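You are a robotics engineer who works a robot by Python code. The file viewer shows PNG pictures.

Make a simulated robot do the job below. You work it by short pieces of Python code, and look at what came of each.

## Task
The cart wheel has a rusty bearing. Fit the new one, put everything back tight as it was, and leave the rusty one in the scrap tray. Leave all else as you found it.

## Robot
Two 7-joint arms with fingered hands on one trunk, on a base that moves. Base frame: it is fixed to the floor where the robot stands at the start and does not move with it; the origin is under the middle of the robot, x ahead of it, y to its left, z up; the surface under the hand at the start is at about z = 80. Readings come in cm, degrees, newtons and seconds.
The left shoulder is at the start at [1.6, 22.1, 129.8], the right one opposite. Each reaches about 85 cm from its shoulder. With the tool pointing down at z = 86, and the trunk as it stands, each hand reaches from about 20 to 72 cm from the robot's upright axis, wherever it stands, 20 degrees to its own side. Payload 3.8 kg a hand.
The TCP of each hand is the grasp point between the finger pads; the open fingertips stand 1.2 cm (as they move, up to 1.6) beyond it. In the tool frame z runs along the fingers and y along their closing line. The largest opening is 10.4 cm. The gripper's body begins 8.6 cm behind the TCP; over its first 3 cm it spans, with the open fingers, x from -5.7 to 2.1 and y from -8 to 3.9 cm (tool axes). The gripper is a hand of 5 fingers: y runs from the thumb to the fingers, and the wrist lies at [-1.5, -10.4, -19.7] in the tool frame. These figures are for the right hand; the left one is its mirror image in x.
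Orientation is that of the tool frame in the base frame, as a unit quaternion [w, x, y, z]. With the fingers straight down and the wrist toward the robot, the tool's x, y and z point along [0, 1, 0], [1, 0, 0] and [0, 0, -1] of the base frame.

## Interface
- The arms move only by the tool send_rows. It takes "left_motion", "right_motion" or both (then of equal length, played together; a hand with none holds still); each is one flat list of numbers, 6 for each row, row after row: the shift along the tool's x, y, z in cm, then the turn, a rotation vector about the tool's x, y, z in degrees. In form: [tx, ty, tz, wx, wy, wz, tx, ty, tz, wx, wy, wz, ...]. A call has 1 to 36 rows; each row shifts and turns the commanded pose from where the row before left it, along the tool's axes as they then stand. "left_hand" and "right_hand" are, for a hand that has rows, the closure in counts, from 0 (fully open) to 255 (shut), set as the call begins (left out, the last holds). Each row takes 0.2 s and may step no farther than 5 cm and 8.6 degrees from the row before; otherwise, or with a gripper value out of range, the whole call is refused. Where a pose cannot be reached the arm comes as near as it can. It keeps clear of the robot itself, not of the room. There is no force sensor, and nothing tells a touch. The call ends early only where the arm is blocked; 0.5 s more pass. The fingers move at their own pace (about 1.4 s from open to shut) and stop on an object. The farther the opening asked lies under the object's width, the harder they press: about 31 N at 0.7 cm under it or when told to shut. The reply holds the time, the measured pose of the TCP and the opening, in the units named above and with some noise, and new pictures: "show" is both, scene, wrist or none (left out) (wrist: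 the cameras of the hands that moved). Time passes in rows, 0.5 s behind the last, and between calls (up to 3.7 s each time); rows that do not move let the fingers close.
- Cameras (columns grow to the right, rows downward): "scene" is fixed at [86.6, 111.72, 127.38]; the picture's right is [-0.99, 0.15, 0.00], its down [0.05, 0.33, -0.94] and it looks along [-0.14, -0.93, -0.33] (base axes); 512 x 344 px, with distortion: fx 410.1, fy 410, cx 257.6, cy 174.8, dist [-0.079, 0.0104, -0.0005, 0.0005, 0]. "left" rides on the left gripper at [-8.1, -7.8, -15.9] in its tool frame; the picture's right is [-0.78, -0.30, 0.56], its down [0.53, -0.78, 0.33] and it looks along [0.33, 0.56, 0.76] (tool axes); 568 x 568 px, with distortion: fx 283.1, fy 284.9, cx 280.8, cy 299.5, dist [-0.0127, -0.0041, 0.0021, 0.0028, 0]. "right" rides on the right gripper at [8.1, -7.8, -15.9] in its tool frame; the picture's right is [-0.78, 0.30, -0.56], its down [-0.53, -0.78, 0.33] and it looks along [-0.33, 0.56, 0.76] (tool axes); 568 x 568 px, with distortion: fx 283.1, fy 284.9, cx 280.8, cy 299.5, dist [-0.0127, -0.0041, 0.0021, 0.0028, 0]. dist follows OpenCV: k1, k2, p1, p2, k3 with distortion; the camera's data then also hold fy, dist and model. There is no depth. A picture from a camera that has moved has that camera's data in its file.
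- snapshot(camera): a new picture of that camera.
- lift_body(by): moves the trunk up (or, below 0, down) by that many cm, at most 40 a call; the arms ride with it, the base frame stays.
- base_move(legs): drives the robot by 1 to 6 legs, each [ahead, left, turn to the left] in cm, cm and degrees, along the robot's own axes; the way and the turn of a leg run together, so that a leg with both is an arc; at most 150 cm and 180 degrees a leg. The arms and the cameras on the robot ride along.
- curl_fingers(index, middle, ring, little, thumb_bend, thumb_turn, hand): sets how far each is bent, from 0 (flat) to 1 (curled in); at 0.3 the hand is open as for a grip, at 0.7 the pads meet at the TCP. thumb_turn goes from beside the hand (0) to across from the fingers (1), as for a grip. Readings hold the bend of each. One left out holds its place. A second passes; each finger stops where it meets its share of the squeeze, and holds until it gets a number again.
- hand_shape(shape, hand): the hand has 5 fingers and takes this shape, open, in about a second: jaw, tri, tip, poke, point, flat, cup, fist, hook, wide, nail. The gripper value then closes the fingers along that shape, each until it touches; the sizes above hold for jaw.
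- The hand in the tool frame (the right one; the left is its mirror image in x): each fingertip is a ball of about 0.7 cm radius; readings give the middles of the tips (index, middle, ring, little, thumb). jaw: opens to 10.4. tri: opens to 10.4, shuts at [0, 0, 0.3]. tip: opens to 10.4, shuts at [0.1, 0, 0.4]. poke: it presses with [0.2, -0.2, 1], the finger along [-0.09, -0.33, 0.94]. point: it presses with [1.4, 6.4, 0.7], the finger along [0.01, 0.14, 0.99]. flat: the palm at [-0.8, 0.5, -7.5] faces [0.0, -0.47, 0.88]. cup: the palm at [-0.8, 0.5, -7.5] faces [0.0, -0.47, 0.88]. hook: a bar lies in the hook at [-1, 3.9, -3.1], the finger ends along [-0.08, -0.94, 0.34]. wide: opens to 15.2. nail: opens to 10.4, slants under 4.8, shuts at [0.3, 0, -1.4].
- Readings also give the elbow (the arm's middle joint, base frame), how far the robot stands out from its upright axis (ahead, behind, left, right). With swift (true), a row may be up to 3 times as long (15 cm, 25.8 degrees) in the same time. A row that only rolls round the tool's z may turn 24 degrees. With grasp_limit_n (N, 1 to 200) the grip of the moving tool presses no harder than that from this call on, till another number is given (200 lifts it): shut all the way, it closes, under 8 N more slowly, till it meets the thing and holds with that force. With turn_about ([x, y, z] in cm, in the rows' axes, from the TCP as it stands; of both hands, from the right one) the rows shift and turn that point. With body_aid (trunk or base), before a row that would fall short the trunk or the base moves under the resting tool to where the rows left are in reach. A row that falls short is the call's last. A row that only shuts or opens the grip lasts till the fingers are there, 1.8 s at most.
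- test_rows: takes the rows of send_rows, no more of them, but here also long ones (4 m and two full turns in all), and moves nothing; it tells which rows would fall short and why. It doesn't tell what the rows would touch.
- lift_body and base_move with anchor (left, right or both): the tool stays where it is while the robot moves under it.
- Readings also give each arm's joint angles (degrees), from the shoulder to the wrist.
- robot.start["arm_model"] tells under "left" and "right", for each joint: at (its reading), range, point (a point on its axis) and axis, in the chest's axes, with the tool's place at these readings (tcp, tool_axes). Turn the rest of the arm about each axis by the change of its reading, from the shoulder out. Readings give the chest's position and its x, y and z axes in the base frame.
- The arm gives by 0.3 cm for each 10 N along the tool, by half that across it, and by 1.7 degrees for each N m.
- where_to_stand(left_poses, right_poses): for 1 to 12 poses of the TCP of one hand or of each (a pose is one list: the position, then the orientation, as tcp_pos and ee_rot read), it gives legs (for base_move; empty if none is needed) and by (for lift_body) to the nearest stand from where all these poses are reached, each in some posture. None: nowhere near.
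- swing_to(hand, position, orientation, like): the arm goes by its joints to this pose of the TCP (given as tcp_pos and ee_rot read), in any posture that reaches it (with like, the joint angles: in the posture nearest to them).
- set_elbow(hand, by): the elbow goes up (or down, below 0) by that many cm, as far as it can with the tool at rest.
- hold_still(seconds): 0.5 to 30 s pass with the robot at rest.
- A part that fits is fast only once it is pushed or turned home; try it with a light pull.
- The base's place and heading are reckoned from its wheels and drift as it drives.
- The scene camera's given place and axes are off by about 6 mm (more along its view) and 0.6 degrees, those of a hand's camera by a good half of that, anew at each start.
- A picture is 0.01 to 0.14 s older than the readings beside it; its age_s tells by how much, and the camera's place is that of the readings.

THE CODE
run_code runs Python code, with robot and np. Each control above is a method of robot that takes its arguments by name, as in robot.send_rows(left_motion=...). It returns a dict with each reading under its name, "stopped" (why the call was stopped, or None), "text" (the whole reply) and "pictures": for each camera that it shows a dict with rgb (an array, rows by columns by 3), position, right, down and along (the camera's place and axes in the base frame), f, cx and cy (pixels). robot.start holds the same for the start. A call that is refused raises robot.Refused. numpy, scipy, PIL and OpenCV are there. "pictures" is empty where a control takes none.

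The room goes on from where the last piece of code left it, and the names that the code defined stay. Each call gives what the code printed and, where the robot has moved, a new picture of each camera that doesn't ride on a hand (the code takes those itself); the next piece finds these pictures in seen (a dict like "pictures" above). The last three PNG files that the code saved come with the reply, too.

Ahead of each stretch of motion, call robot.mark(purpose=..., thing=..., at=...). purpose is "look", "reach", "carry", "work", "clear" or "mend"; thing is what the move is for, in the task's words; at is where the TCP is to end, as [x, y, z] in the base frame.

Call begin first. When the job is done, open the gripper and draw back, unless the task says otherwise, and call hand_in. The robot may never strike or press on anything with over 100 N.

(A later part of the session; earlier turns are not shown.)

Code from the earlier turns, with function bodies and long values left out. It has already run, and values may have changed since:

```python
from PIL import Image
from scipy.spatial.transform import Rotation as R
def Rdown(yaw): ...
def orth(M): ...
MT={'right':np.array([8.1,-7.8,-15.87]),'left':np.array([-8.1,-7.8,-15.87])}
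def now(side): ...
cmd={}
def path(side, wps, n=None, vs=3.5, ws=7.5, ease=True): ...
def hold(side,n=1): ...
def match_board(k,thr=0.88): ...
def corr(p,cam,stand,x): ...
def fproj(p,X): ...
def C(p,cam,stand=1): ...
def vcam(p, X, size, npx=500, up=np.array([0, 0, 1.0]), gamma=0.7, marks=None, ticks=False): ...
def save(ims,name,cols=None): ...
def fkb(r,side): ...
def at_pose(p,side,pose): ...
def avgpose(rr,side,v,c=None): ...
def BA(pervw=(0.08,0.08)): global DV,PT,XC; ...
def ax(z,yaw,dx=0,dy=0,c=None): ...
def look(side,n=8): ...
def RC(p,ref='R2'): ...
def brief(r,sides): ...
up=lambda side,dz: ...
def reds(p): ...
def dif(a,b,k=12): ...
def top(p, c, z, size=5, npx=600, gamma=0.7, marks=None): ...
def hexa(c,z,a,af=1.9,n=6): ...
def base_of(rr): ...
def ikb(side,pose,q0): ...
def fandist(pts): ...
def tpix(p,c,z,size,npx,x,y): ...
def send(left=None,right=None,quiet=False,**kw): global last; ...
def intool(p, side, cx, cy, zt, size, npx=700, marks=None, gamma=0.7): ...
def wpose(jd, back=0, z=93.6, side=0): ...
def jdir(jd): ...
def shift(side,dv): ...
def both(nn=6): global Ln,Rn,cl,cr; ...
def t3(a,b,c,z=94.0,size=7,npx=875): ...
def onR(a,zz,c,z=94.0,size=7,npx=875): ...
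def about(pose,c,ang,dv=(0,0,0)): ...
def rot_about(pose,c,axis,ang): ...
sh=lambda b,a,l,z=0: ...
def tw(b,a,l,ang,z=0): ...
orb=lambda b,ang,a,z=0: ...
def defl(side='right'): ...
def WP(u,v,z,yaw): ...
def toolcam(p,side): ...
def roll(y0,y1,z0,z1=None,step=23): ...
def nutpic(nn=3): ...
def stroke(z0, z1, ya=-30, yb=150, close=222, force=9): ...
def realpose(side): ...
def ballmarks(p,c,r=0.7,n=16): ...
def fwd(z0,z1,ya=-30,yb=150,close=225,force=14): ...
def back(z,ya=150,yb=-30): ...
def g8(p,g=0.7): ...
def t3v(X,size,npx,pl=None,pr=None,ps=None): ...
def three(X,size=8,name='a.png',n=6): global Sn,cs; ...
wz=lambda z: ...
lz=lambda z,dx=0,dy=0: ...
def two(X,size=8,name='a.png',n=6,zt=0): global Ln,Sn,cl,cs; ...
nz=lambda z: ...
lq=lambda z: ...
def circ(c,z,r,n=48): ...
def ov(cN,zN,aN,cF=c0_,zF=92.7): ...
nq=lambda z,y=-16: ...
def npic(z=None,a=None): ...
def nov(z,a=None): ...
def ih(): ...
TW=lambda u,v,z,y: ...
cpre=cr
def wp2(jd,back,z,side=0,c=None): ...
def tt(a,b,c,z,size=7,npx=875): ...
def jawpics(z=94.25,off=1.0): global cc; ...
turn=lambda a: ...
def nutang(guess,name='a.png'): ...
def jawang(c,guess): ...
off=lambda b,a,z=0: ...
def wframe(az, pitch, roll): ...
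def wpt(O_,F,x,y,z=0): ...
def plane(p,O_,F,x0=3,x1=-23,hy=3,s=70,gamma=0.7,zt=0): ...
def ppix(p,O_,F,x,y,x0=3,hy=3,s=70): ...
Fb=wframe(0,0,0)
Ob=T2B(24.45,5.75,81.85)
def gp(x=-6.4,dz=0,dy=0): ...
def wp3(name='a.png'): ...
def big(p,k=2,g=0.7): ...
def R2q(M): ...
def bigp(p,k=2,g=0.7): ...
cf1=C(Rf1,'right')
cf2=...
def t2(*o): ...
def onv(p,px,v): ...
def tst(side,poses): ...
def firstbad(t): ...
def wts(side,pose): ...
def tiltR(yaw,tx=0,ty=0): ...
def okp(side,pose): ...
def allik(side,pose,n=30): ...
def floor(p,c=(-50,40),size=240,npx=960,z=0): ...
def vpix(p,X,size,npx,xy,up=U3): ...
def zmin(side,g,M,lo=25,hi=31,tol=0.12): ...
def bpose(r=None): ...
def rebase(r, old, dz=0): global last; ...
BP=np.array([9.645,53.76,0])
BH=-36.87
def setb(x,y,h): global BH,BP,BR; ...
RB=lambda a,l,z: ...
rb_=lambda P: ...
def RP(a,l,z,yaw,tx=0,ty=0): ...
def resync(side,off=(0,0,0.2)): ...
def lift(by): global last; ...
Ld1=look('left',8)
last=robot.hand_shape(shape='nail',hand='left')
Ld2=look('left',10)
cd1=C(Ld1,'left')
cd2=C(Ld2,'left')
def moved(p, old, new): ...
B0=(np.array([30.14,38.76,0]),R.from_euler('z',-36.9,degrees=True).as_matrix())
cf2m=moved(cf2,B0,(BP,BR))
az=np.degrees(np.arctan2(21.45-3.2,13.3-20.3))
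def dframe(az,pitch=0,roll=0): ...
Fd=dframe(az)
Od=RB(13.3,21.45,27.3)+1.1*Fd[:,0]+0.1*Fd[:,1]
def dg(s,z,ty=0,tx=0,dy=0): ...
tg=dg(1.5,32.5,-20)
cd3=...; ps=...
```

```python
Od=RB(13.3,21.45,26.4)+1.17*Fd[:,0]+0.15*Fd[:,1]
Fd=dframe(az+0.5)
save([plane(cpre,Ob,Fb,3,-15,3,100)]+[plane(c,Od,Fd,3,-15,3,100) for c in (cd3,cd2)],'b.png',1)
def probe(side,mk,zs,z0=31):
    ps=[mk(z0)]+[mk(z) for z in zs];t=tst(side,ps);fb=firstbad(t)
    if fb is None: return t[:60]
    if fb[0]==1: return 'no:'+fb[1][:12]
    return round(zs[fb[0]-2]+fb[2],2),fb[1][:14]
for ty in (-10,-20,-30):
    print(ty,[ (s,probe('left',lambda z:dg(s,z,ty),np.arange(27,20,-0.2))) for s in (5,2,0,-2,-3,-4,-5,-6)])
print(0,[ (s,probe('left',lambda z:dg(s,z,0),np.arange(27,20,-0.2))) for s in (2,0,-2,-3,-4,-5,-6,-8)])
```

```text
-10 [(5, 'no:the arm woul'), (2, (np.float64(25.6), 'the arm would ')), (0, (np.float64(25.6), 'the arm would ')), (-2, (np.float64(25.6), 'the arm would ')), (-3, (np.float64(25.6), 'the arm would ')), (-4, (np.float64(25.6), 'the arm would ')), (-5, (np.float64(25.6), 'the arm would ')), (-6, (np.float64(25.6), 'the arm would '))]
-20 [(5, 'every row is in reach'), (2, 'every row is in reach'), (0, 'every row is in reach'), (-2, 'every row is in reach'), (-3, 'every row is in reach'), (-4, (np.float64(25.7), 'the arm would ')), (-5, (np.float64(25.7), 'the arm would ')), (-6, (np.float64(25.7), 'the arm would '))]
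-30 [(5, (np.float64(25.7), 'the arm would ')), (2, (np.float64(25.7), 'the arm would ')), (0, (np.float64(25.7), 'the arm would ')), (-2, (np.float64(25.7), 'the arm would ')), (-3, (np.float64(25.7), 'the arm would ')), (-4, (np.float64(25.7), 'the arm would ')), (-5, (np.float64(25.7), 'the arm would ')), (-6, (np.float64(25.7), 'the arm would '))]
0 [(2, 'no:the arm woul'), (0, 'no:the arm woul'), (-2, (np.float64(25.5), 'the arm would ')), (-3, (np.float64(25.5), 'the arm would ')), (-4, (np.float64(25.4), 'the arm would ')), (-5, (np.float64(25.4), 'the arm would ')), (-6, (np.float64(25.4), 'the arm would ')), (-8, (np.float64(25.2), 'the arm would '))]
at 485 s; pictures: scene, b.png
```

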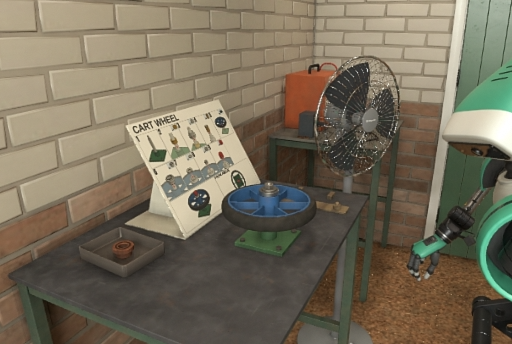

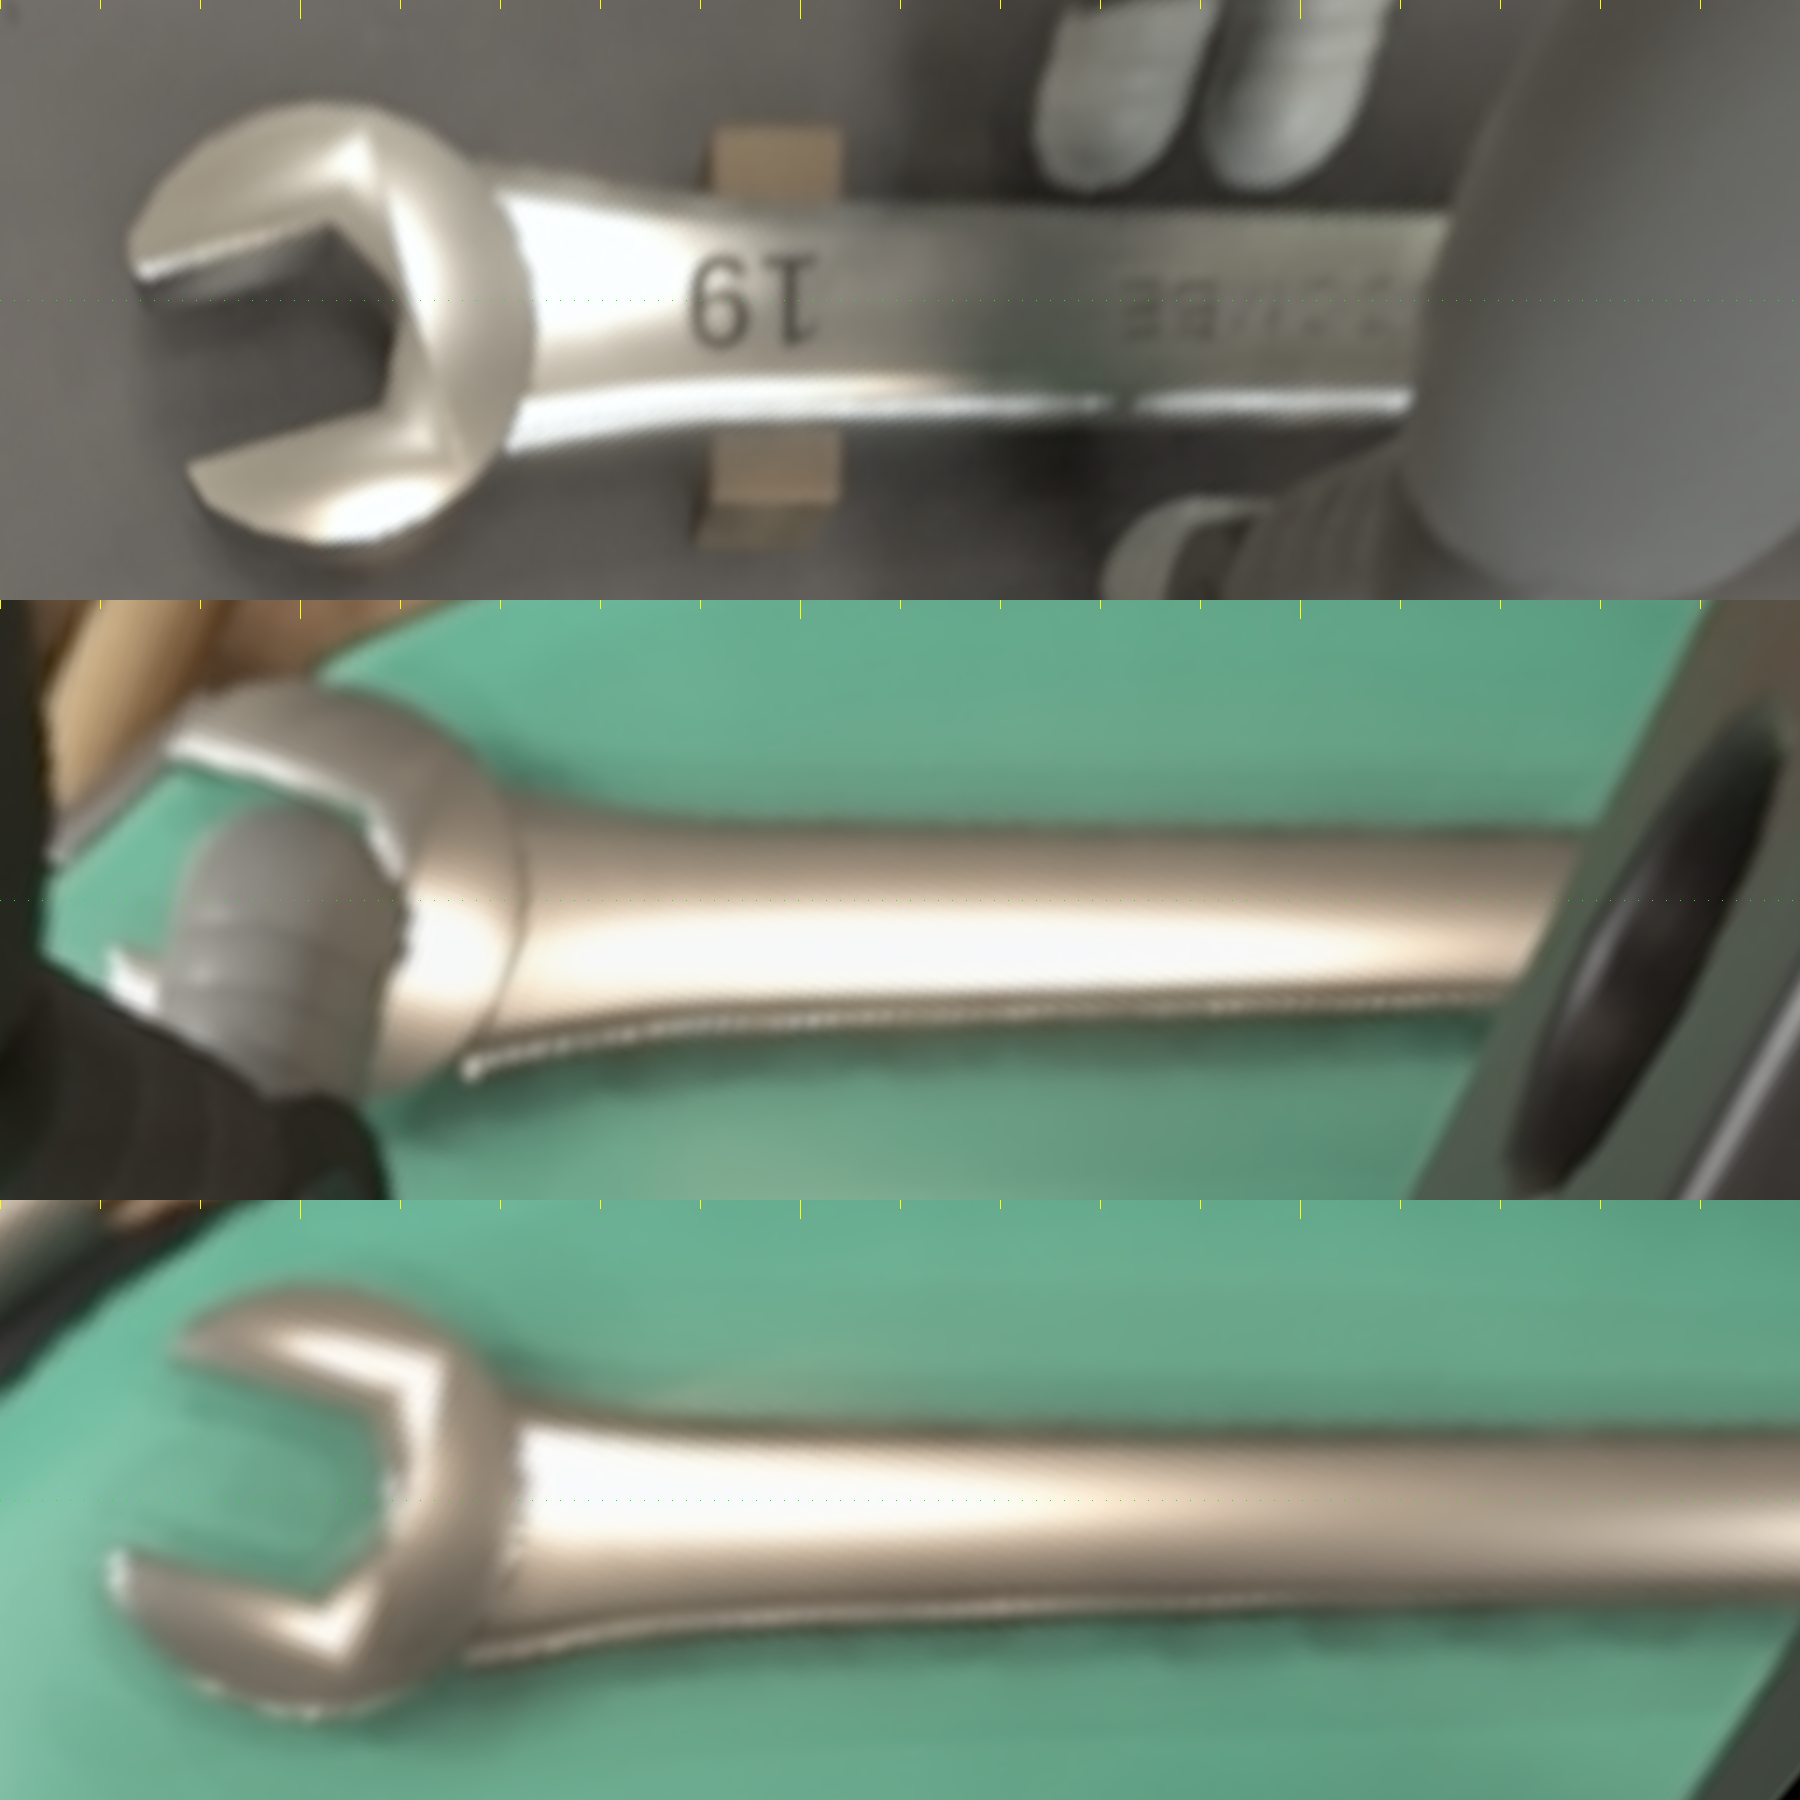

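```python
Od=Od-0.18*Fd[:,1]-0.08*Fd[:,0]
Pn=np.array([-0.14,-0.13,-1.42])
def dn(s,z,ty=-30,dy=0):
    P_,M=dg(s,z,ty,0,dy);return (P_-M@Pn,M)
def legal(side,wps,**k): return path(side,wps,**k)
for ty in (-25,-30,-35):
    pre=path('left',[dn(3,30,ty),dn(4,26.4,ty)],vs=3,ws=6,ease=False)
    ss=np.arange(4.2,10,0.2);t=tst('left',pre+[dn(s,26.4,ty) for s in ss]);fb=firstbad(t)
    print(ty,len(pre),fb,round(ss[fb[0]-len(pre)-1],2) if fb else t)
    pre=path('left',[dn(3,30,ty)],vs=3,ws=6,ease=False)
    t=tst('left',pre+[dn(s,29,ty) for s in ss]);fb=firstbad(t)
    print('  z29',fb,round(ss[fb[0]-len(pre)-1],2) if fb else t)
p_=dn(6.2,26.4,-30);print('camera at',rb_(p_[0]+p_[1]@MT['left']).round(1))
print(last['left_bend'])
```

```text
-25 3 (3, "the arm would meet the robot's body", 0.8) 9.8
  z29 None every row is in reach
-30 3 (3, "the arm would meet the robot's body", 0.8) 9.8
  z29 None every row is in reach
-35 4 (4, "the arm would meet the robot's body", 0.9) 9.8
  z29 None every row is in reach
camera at [ 7.9 14.2 42.9]
[0.69, 0.93, 0.95, 0.96, 0.45, 1.0]
at 485 s; pictures: scene
```

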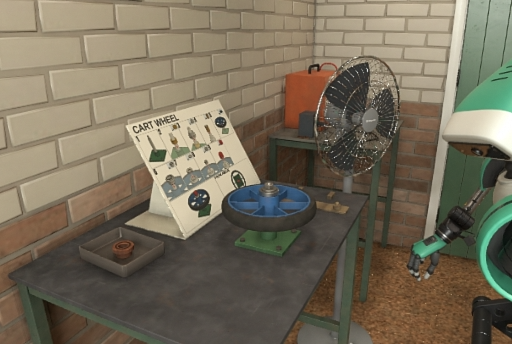

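```python
ps=path('left',[dn(4.5,29,-21),dn(5.2,27.3,-21)],vs=2,ws=6,ease=False)
t=tst('left',ps);print(len(ps),t)
robot.mark(purpose='mend',thing='wrench',at=[float(x) for x in ps[-1][0]])
if 'every row' in t:
    send(left=ps)
    print(defl('left'))
    Ld4=look('left',12);cd4=C(Ld4,'left')
    Image.fromarray(bigp(Ld4)).save('a.png')
    save([plane(c,Od,Fd,3,-15,3.5,100) for c in (cd4,cd3)],'b.png',1)
    p_,M=now('left');tips=np.array(last['left_fingertips'])@M.T+p_;print((tips-Od)@Fd)
```

```text
4 every row is in reach
left t 486.0 cmd [32.07 58.58 25.92] yaw 18.9 w 3.42 q [-30.8, -2.6, 1.6, 82.1, -16.8, 15.7, 43.7] stop None
   read [ 0.3  -0.05  0.07] [-0.21  0.02  0.18] fk [ 0.12 -0.04  0.05] [-0.12  0.08  0.23] cam [ 0.12 -0.05 -0.09] [-0.18  0.04  0.17] chest [16.89, 48.29, 95.09]
   tips [[-0.19, 2.42, -1.42], [0.96, -0.39, -4.64], [2.57, -0.64, -5.56], [3.6, -0.81, -6.25], [-0.21, -2.49, -1.47]]
(array([-0.  ,  0.18, -0.01]), array([-0.07, -0.18, -0.18]))
[[-5.24928238  2.67375839 -0.83007225]
 [-3.02162851 -0.14345659 -3.41616158]
 [-1.18870566 -0.39899384 -3.69201399]
 [ 0.02053861 -0.57266573 -3.9630608 ]
 [-5.26453328 -2.23622919 -0.88288681]]
at 486 s; pictures: scene, a.png, b.png
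```

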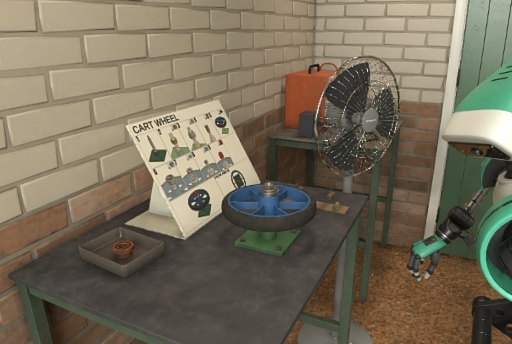

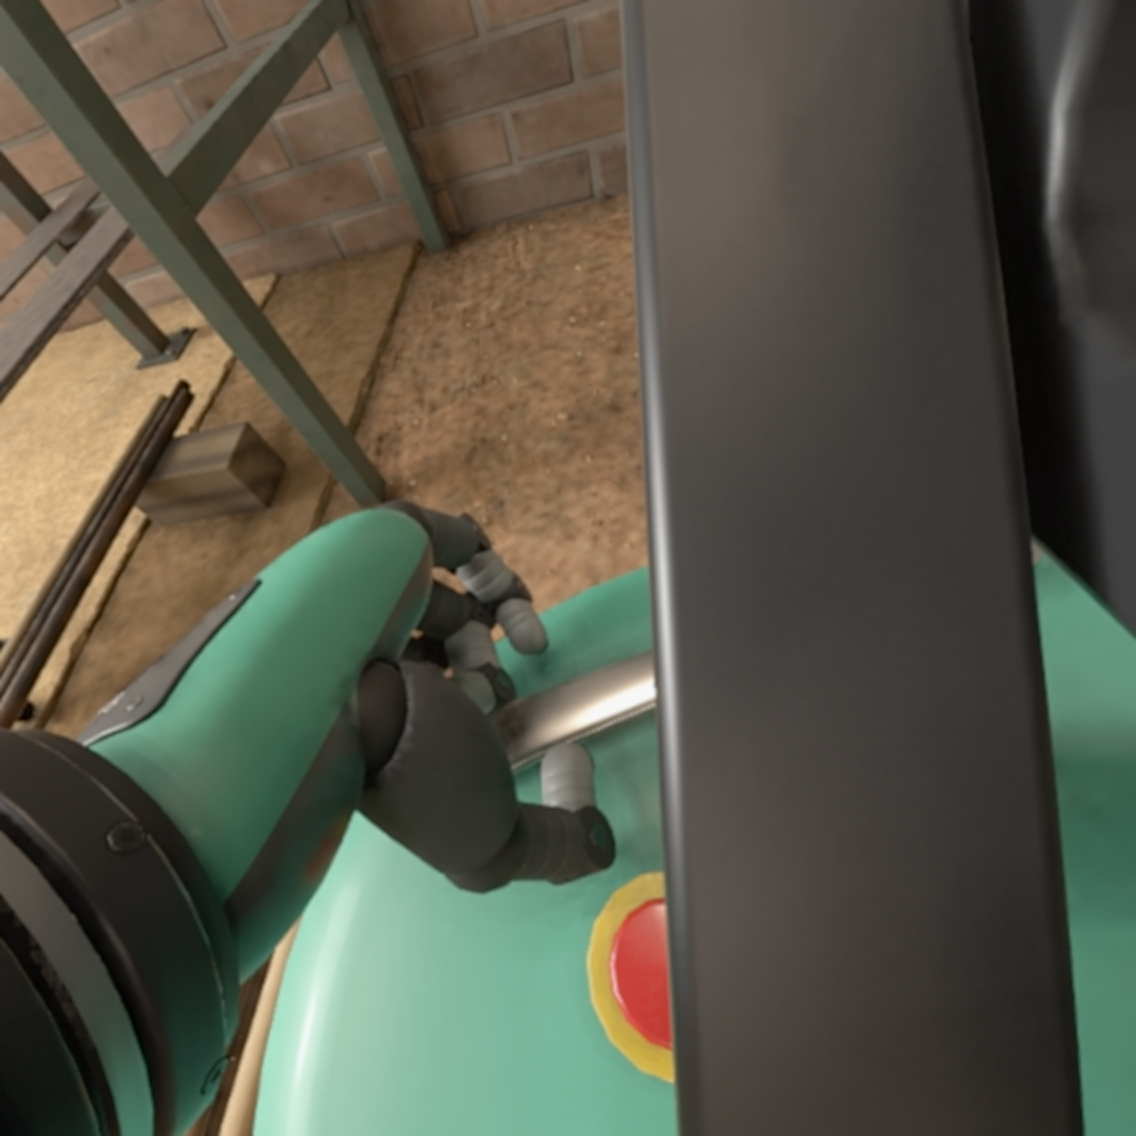

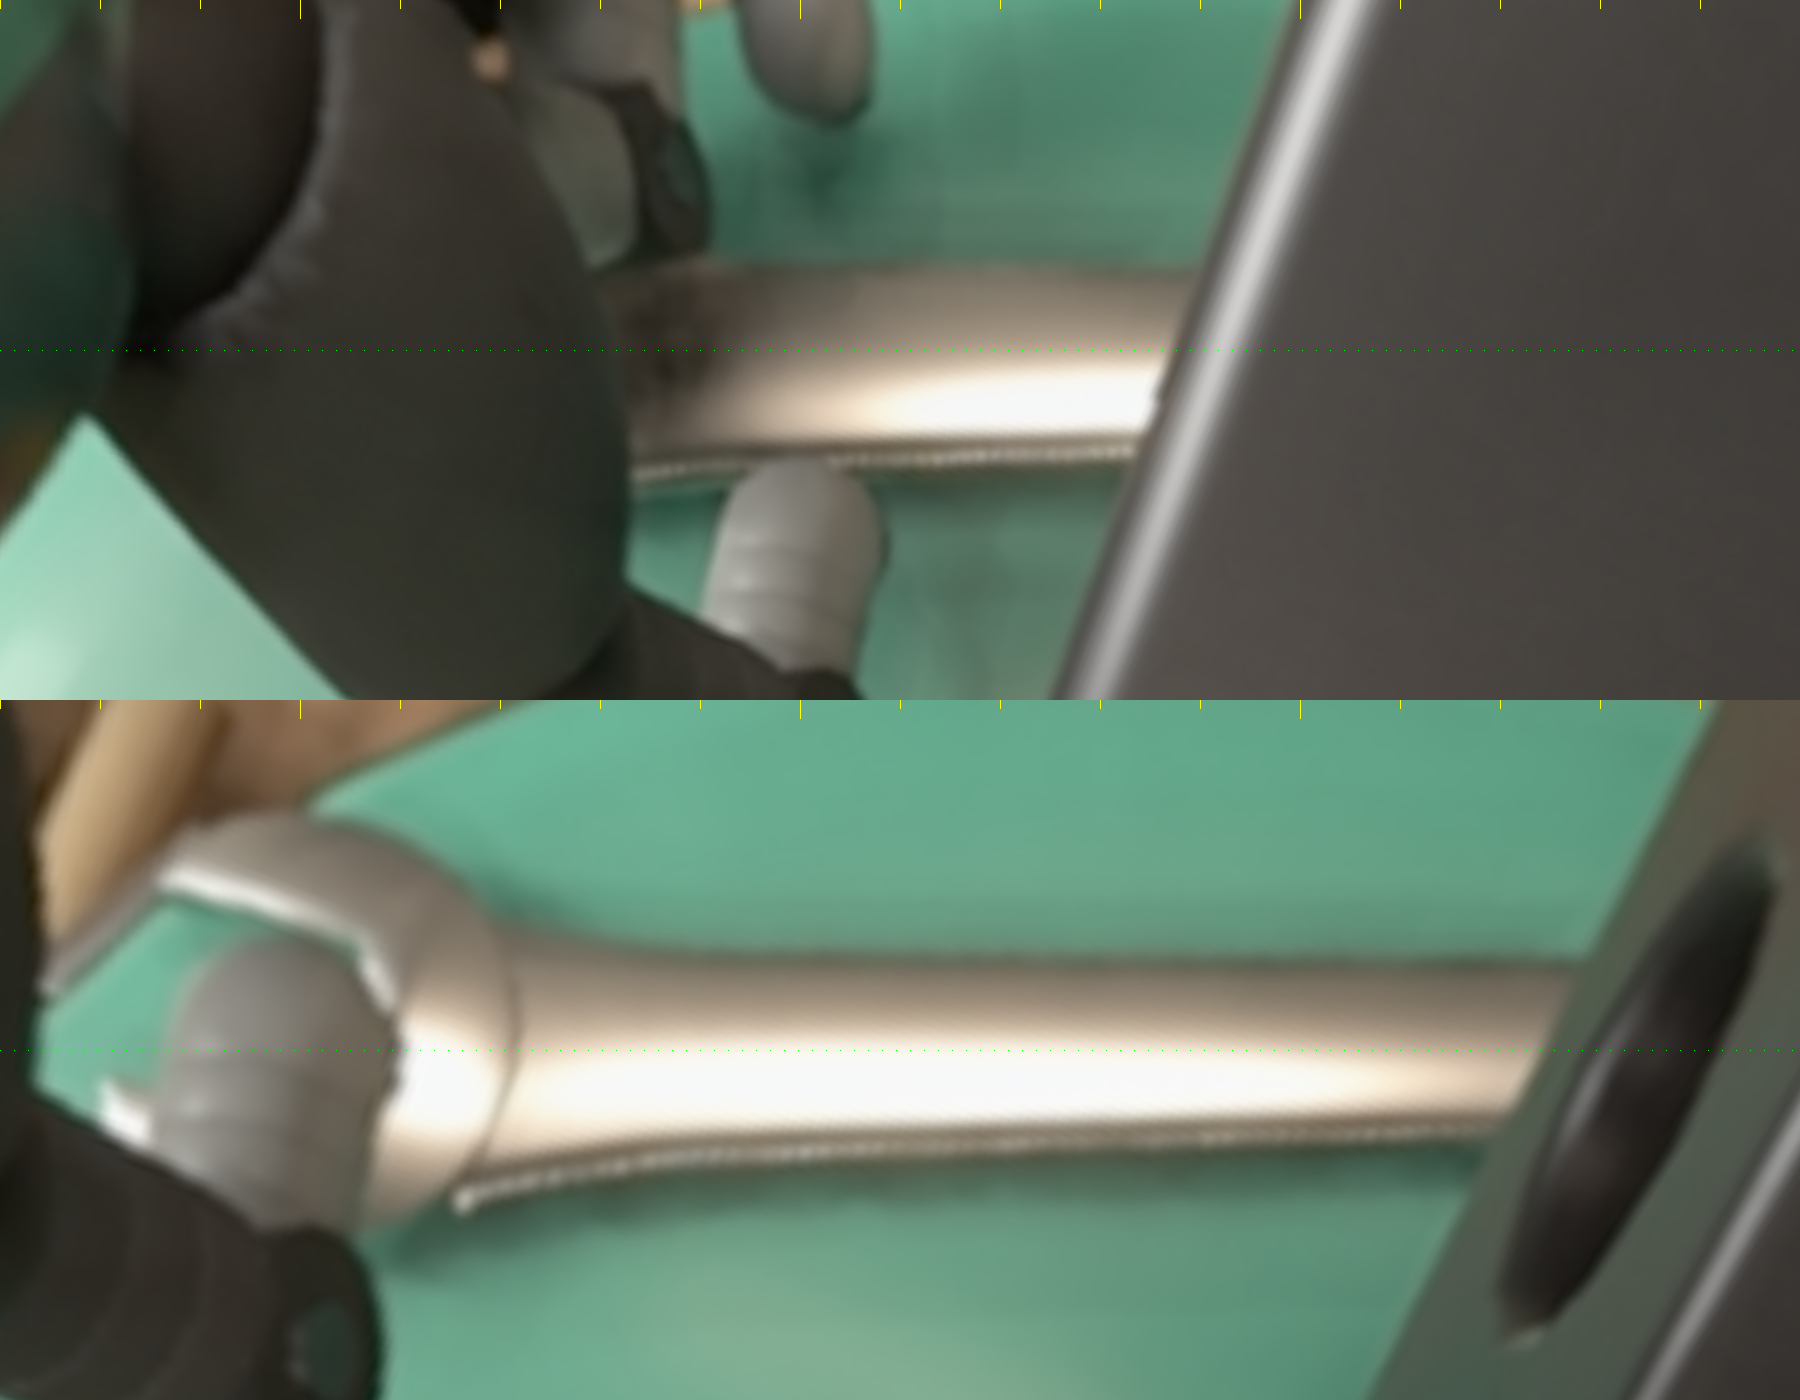

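```python
def edge(a0,l0,da,dl,z,yaw,ty,n=34,step=0.6):
    mk=lambda t:(RB(a0+da*t,l0+dl*t,z)-RP(0,0,0,yaw,0,ty)[1]@Pn,RP(0,0,0,yaw,0,ty)[1])
    ts=np.arange(n)*step
    ps=[(mk(0)[0]+[0,0,12],mk(0)[1])]+[mk(t) for t in ts];t=tst('left',ps);fb=firstbad(t)
    if fb is None: return 'free'
    if fb[0]<=2: return 'start '+fb[1][:14]
    tt=ts[fb[0]-2]-fb[2];return (round(a0+da*tt,1),round(l0+dl*tt,1),fb[1][8:14])
for z in (26.6,25.5,23,18):
    print(z,'from the left',[edge(a,44,0,-1,z,0,-10) for a in (-15,-5,5,10,15,20,25,28)])
for z in (29,26.6,25.5):
    print(z,'from the front',[edge(40,l,-1,0,z,0,0) for l in (0,5,10,15,20,25)])
```

```text
26.6 from the left ['start the arm is str', (np.float64(-5.0), np.float64(29.7), 'would '), (np.float64(5.0), np.float64(29.6), 'would '), (np.float64(10.0), np.float64(28.8), 'would '), (np.float64(15.0), np.float64(27.1), 'would '), 'free', 'free', 'free']
25.5 from the left ['start the arm is str', 'start the arm is str', (np.float64(5.0), np.float64(30.1), 'would '), (np.float64(10.0), np.float64(29.5), 'would '), (np.float64(15.0), np.float64(28.3), 'would '), (np.float64(20.0), np.float64(25.7), 'would '), 'free', 'free']
23 from the left ['start the arm is str', 'start the arm is str', (np.float64(5.0), np.float64(30.2), 'would '), (np.float64(10.0), np.float64(29.6), 'would '), (np.float64(15.0), np.float64(28.3), 'would '), (np.float64(20.0), np.float64(25.9), 'would '), 'free', 'free']
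18 from the left ['start the arm is str', 'start the arm is str', 'start the arm is str', 'start the arm is str', 'start the arm is str', 'start the arm is str', 'start the arm is str', 'start the arm is str']
29 from the front ['start the arm would ', 'start the arm would ', 'start the arm would ', 'start the arm would ', 'free', 'free']
26.6 from the front ['start the arm would ', 'start the arm would ', 'start the arm would ', 'start the arm would ', (np.float64(25.1), np.float64(20.0), 'would '), 'free']
25.5 from the front ['start the arm would ', 'start the arm would ', 'start the arm would ', 'start the arm would ', (np.float64(27.2), np.float64(20.0), 'would '), (np.float64(21.4), np.float64(25.0), 'would ')]
at 486 s; pictures: scene
```

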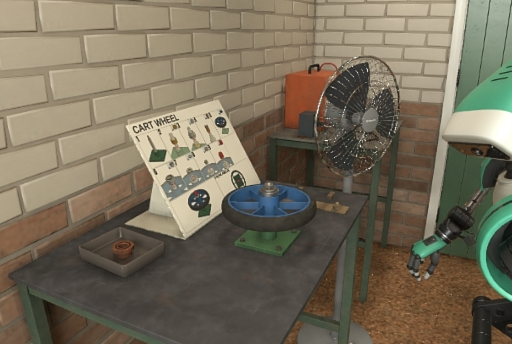

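```python
for z in (27.1,27.0,26.9,26.8): print(z,tst('left',[dn(5.2,z,-21,-0.2)])[:150])
tg=dn(5.2,27.05,-21,-0.2)
robot.mark(purpose='mend',thing='wrench',at=[float(x) for x in tg[0]])
send(left=[tg,tg])
print(defl('left'))
def ltips(side='left'):
    ps=[now(side) for i in range(4)];p_=np.mean([a for a,b in ps]+[fkb(last,side)[0],np.array(last[side+'_tcp_pos'])],0);M=orth(np.mean([b for a,b in ps],0))
    return np.array(last[side+'_fingertips'])@M.T+p_
print(((ltips()-Od)@Fd).round(2)[[0,4]])
Ld5=look('left',12);cd5=C(Ld5,'left')
save([plane(c,Od,Fd,1,-10,3.5,100) for c in (cd5,cd4)],'b.png',1)
```

```text
27.1 every row is in reach
27.0 every row is in reach
26.9 every row is in reach
26.8 left hand would fall short: row 1 (row 1: the arm would meet the robot's body; short by 0.4 cm and 0.0 degrees; no clear posture reaches the last pose
left t 486.7 cmd [31.88 58.64 25.67] yaw 18.9 w 3.42 q [-30.7, -2.8, 1.7, 81.6, -16.8, 16.0, 43.4] stop None
   read [ 0.15 -0.03  0.17] [-0.01  0.17  0.24] fk [ 0.11 -0.02  0.15] [-0.01  0.1   0.19] cam [ 0.1  -0.07  0.11] [-0.08  0.09  0.14] chest [16.88, 48.3, 95.09]
   tips [[-0.19, 2.42, -1.42], [0.96, -0.39, -4.64], [2.57, -0.64, -5.56], [3.6, -0.81, -6.25], [-0.21, -2.49, -1.47]]
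(array([-0.05,  0.13, -0.13]), array([ 0.03, -0.06, -0.21]))
[[-5.26  2.47 -0.79]
 [-5.27 -2.44 -0.85]]
at 487 s; pictures: scene, b.png
```

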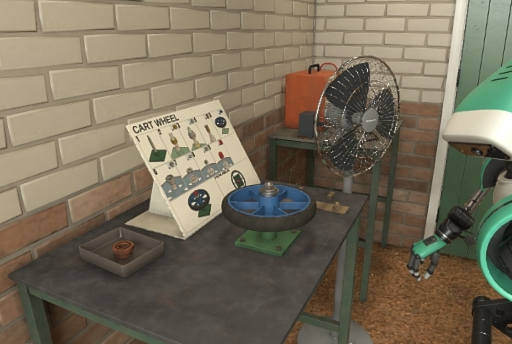

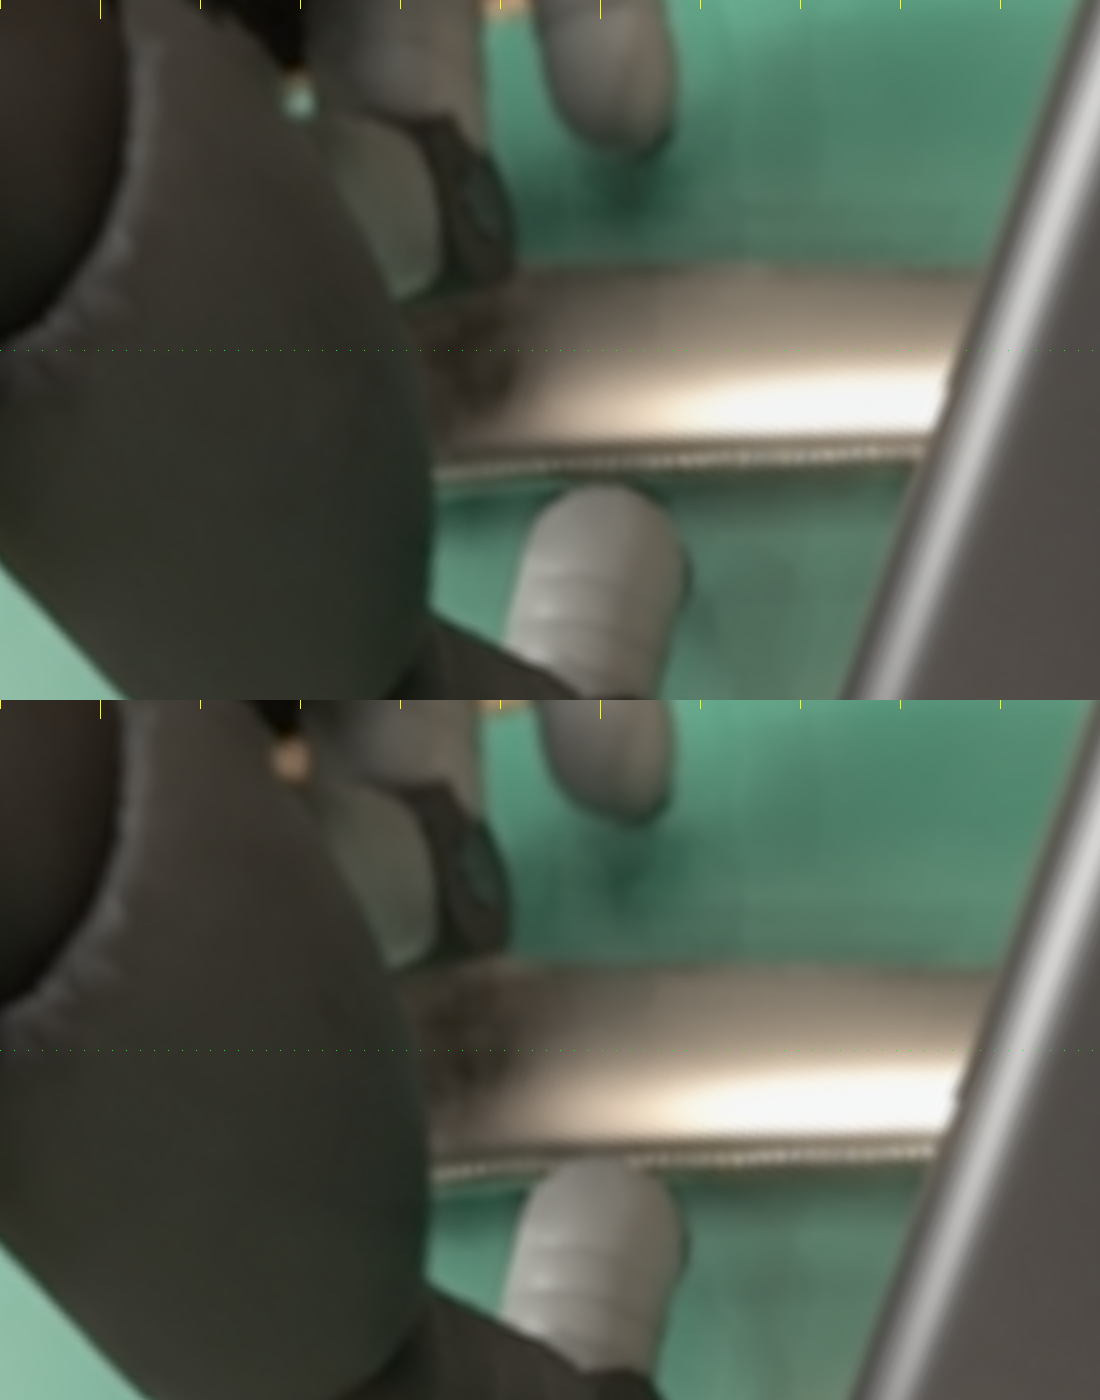

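```python
robot.mark(purpose='mend',thing='wrench',at=[float(x) for x in cmd['left'][0]])
send(left=hold('left',1),left_hand=255,grasp_limit_n=5)
print(((ltips()-Od)@Fd).round(2)[[0,4]])
Ld6=look('left',12);cd6=C(Ld6,'left')
save([plane(c,Od,Fd,1,-10,3.5,100) for c in (cd6,cd5)],'b.png',1)
```

```text
left t 488.5 cmd [31.88 58.64 25.67] yaw 18.9 w 1.4 q [-30.8, -2.8, 1.6, 81.7, -16.8, 16.0, 43.4] stop None
   read [0.19 0.04 0.19] [-0.03  0.16  0.15] fk [ 0.02 -0.07  0.2 ] [-0.07  0.13  0.13] cam [0.1  0.03 0.19] [0.   0.09 0.06] chest [16.87, 48.3, 95.09]
   tips [[-0.29, 1.38, -1.23], [0.92, -0.37, -5.27], [2.4, -0.72, -6.06], [3.56, -0.78, -6.61], [-0.18, -1.8, -1.43]]
[[-5.36  1.41 -0.72]
 [-5.19 -1.77 -0.87]]
at 488 s; pictures: scene, b.png
```

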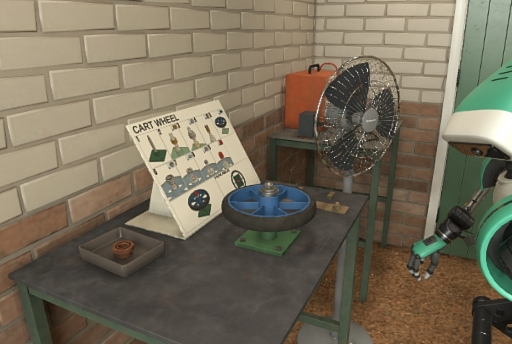

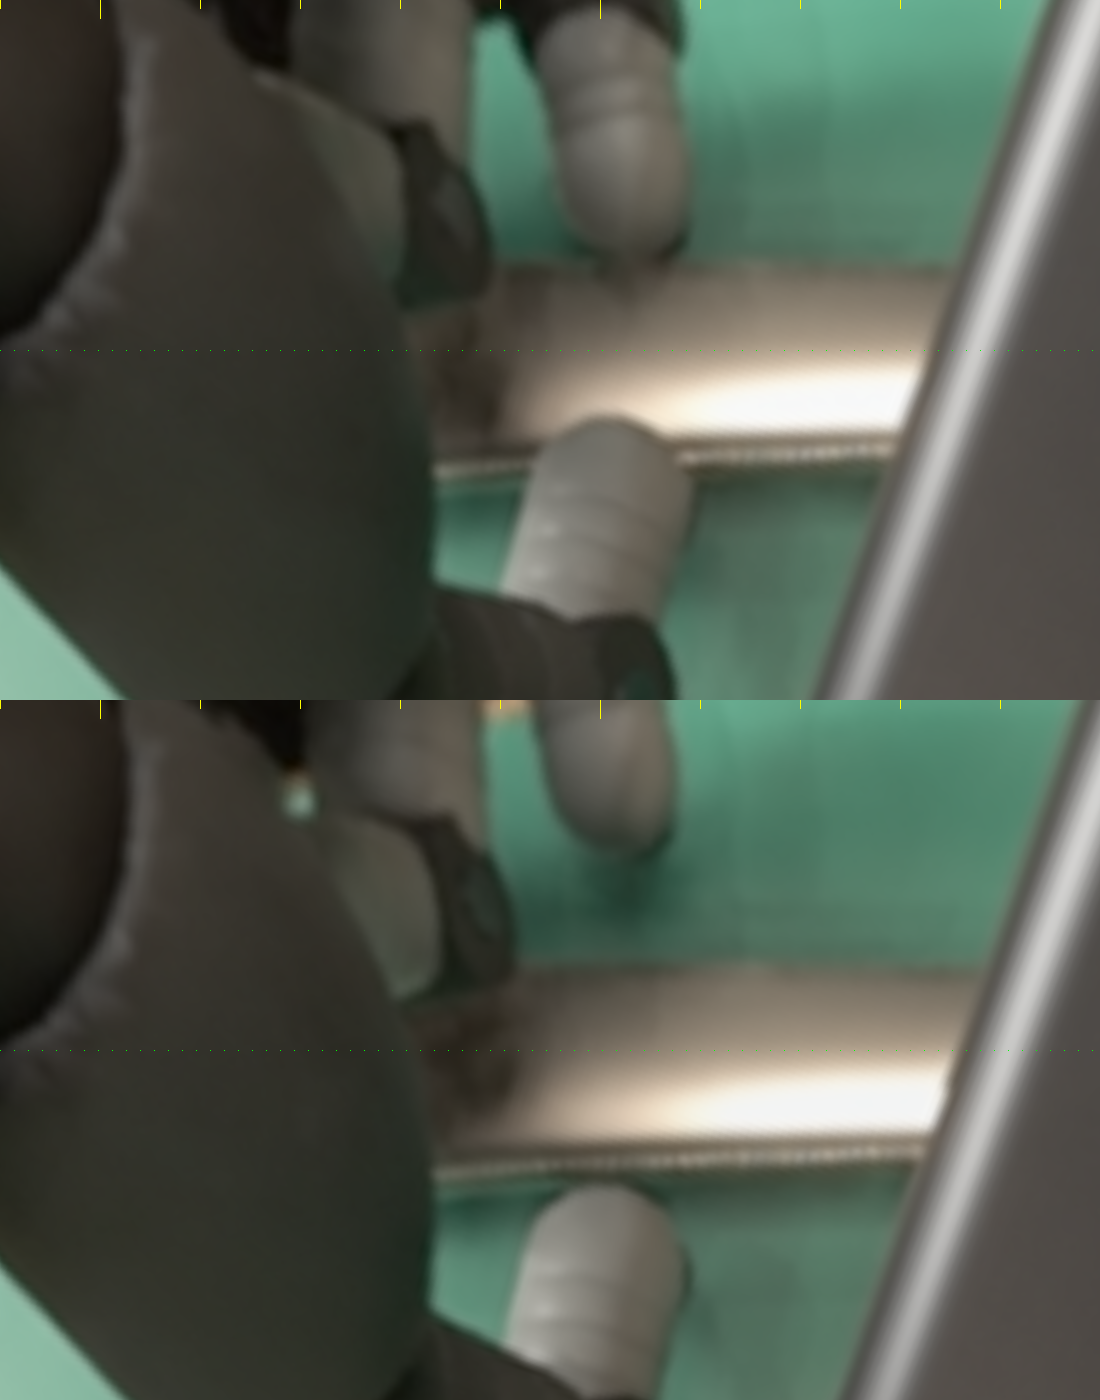

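```python
def slide(d,n): return [(cmd['left'][0]+Fd[:,0]*d*(i+1)/n,cmd['left'][1]) for i in range(n)]
ps=slide(3,5);t=tst('left',ps);print(t)
robot.mark(purpose='mend',thing='wrench',at=[float(x) for x in ps[-1][0]])
if 'every row' in t:
    send(left=ps,grasp_limit_n=7)
    print(((ltips()-Od)@Fd).round(2)[[0,4]])
    Ld7=look('left',12);cd7=C(Ld7,'left')
    Image.fromarray(bigp(Ld7)).save('a.png')
    save([plane(cd7,Od+3*Fd[:,0],Fd,3,-15,3.5,100),plane(cd6,Od,Fd,3,-15,3.5,100),plane(cd3,Od,Fd,3,-15,3.5,100)],'b.png',1)
```

```text
every row is in reach
left t 489.9 cmd [32.67 61.53 25.67] yaw 18.9 w 1.45 q [-31.6, 1.0, 2.2, 81.1, -15.3, 17.7, 45.7] stop None
   read [ 0.22 -0.05  0.26] [-0.12  0.09  0.16] fk [ 0.19 -0.14  0.29] [-0.13 -0.03  0.17] cam [ 0.14 -0.14  0.3 ] [-0.02  0.09  0.06] chest [16.89, 48.3, 95.09]
   tips [[-0.29, 1.38, -1.23], [0.91, -0.32, -5.75], [2.51, -0.42, -6.5], [3.71, -0.57, -7.06], [-0.35, -1.86, -1.43]]
[[-2.48  1.5  -0.82]
 [-2.47 -1.74 -1.03]]
at 490 s; pictures: scene, a.png
```

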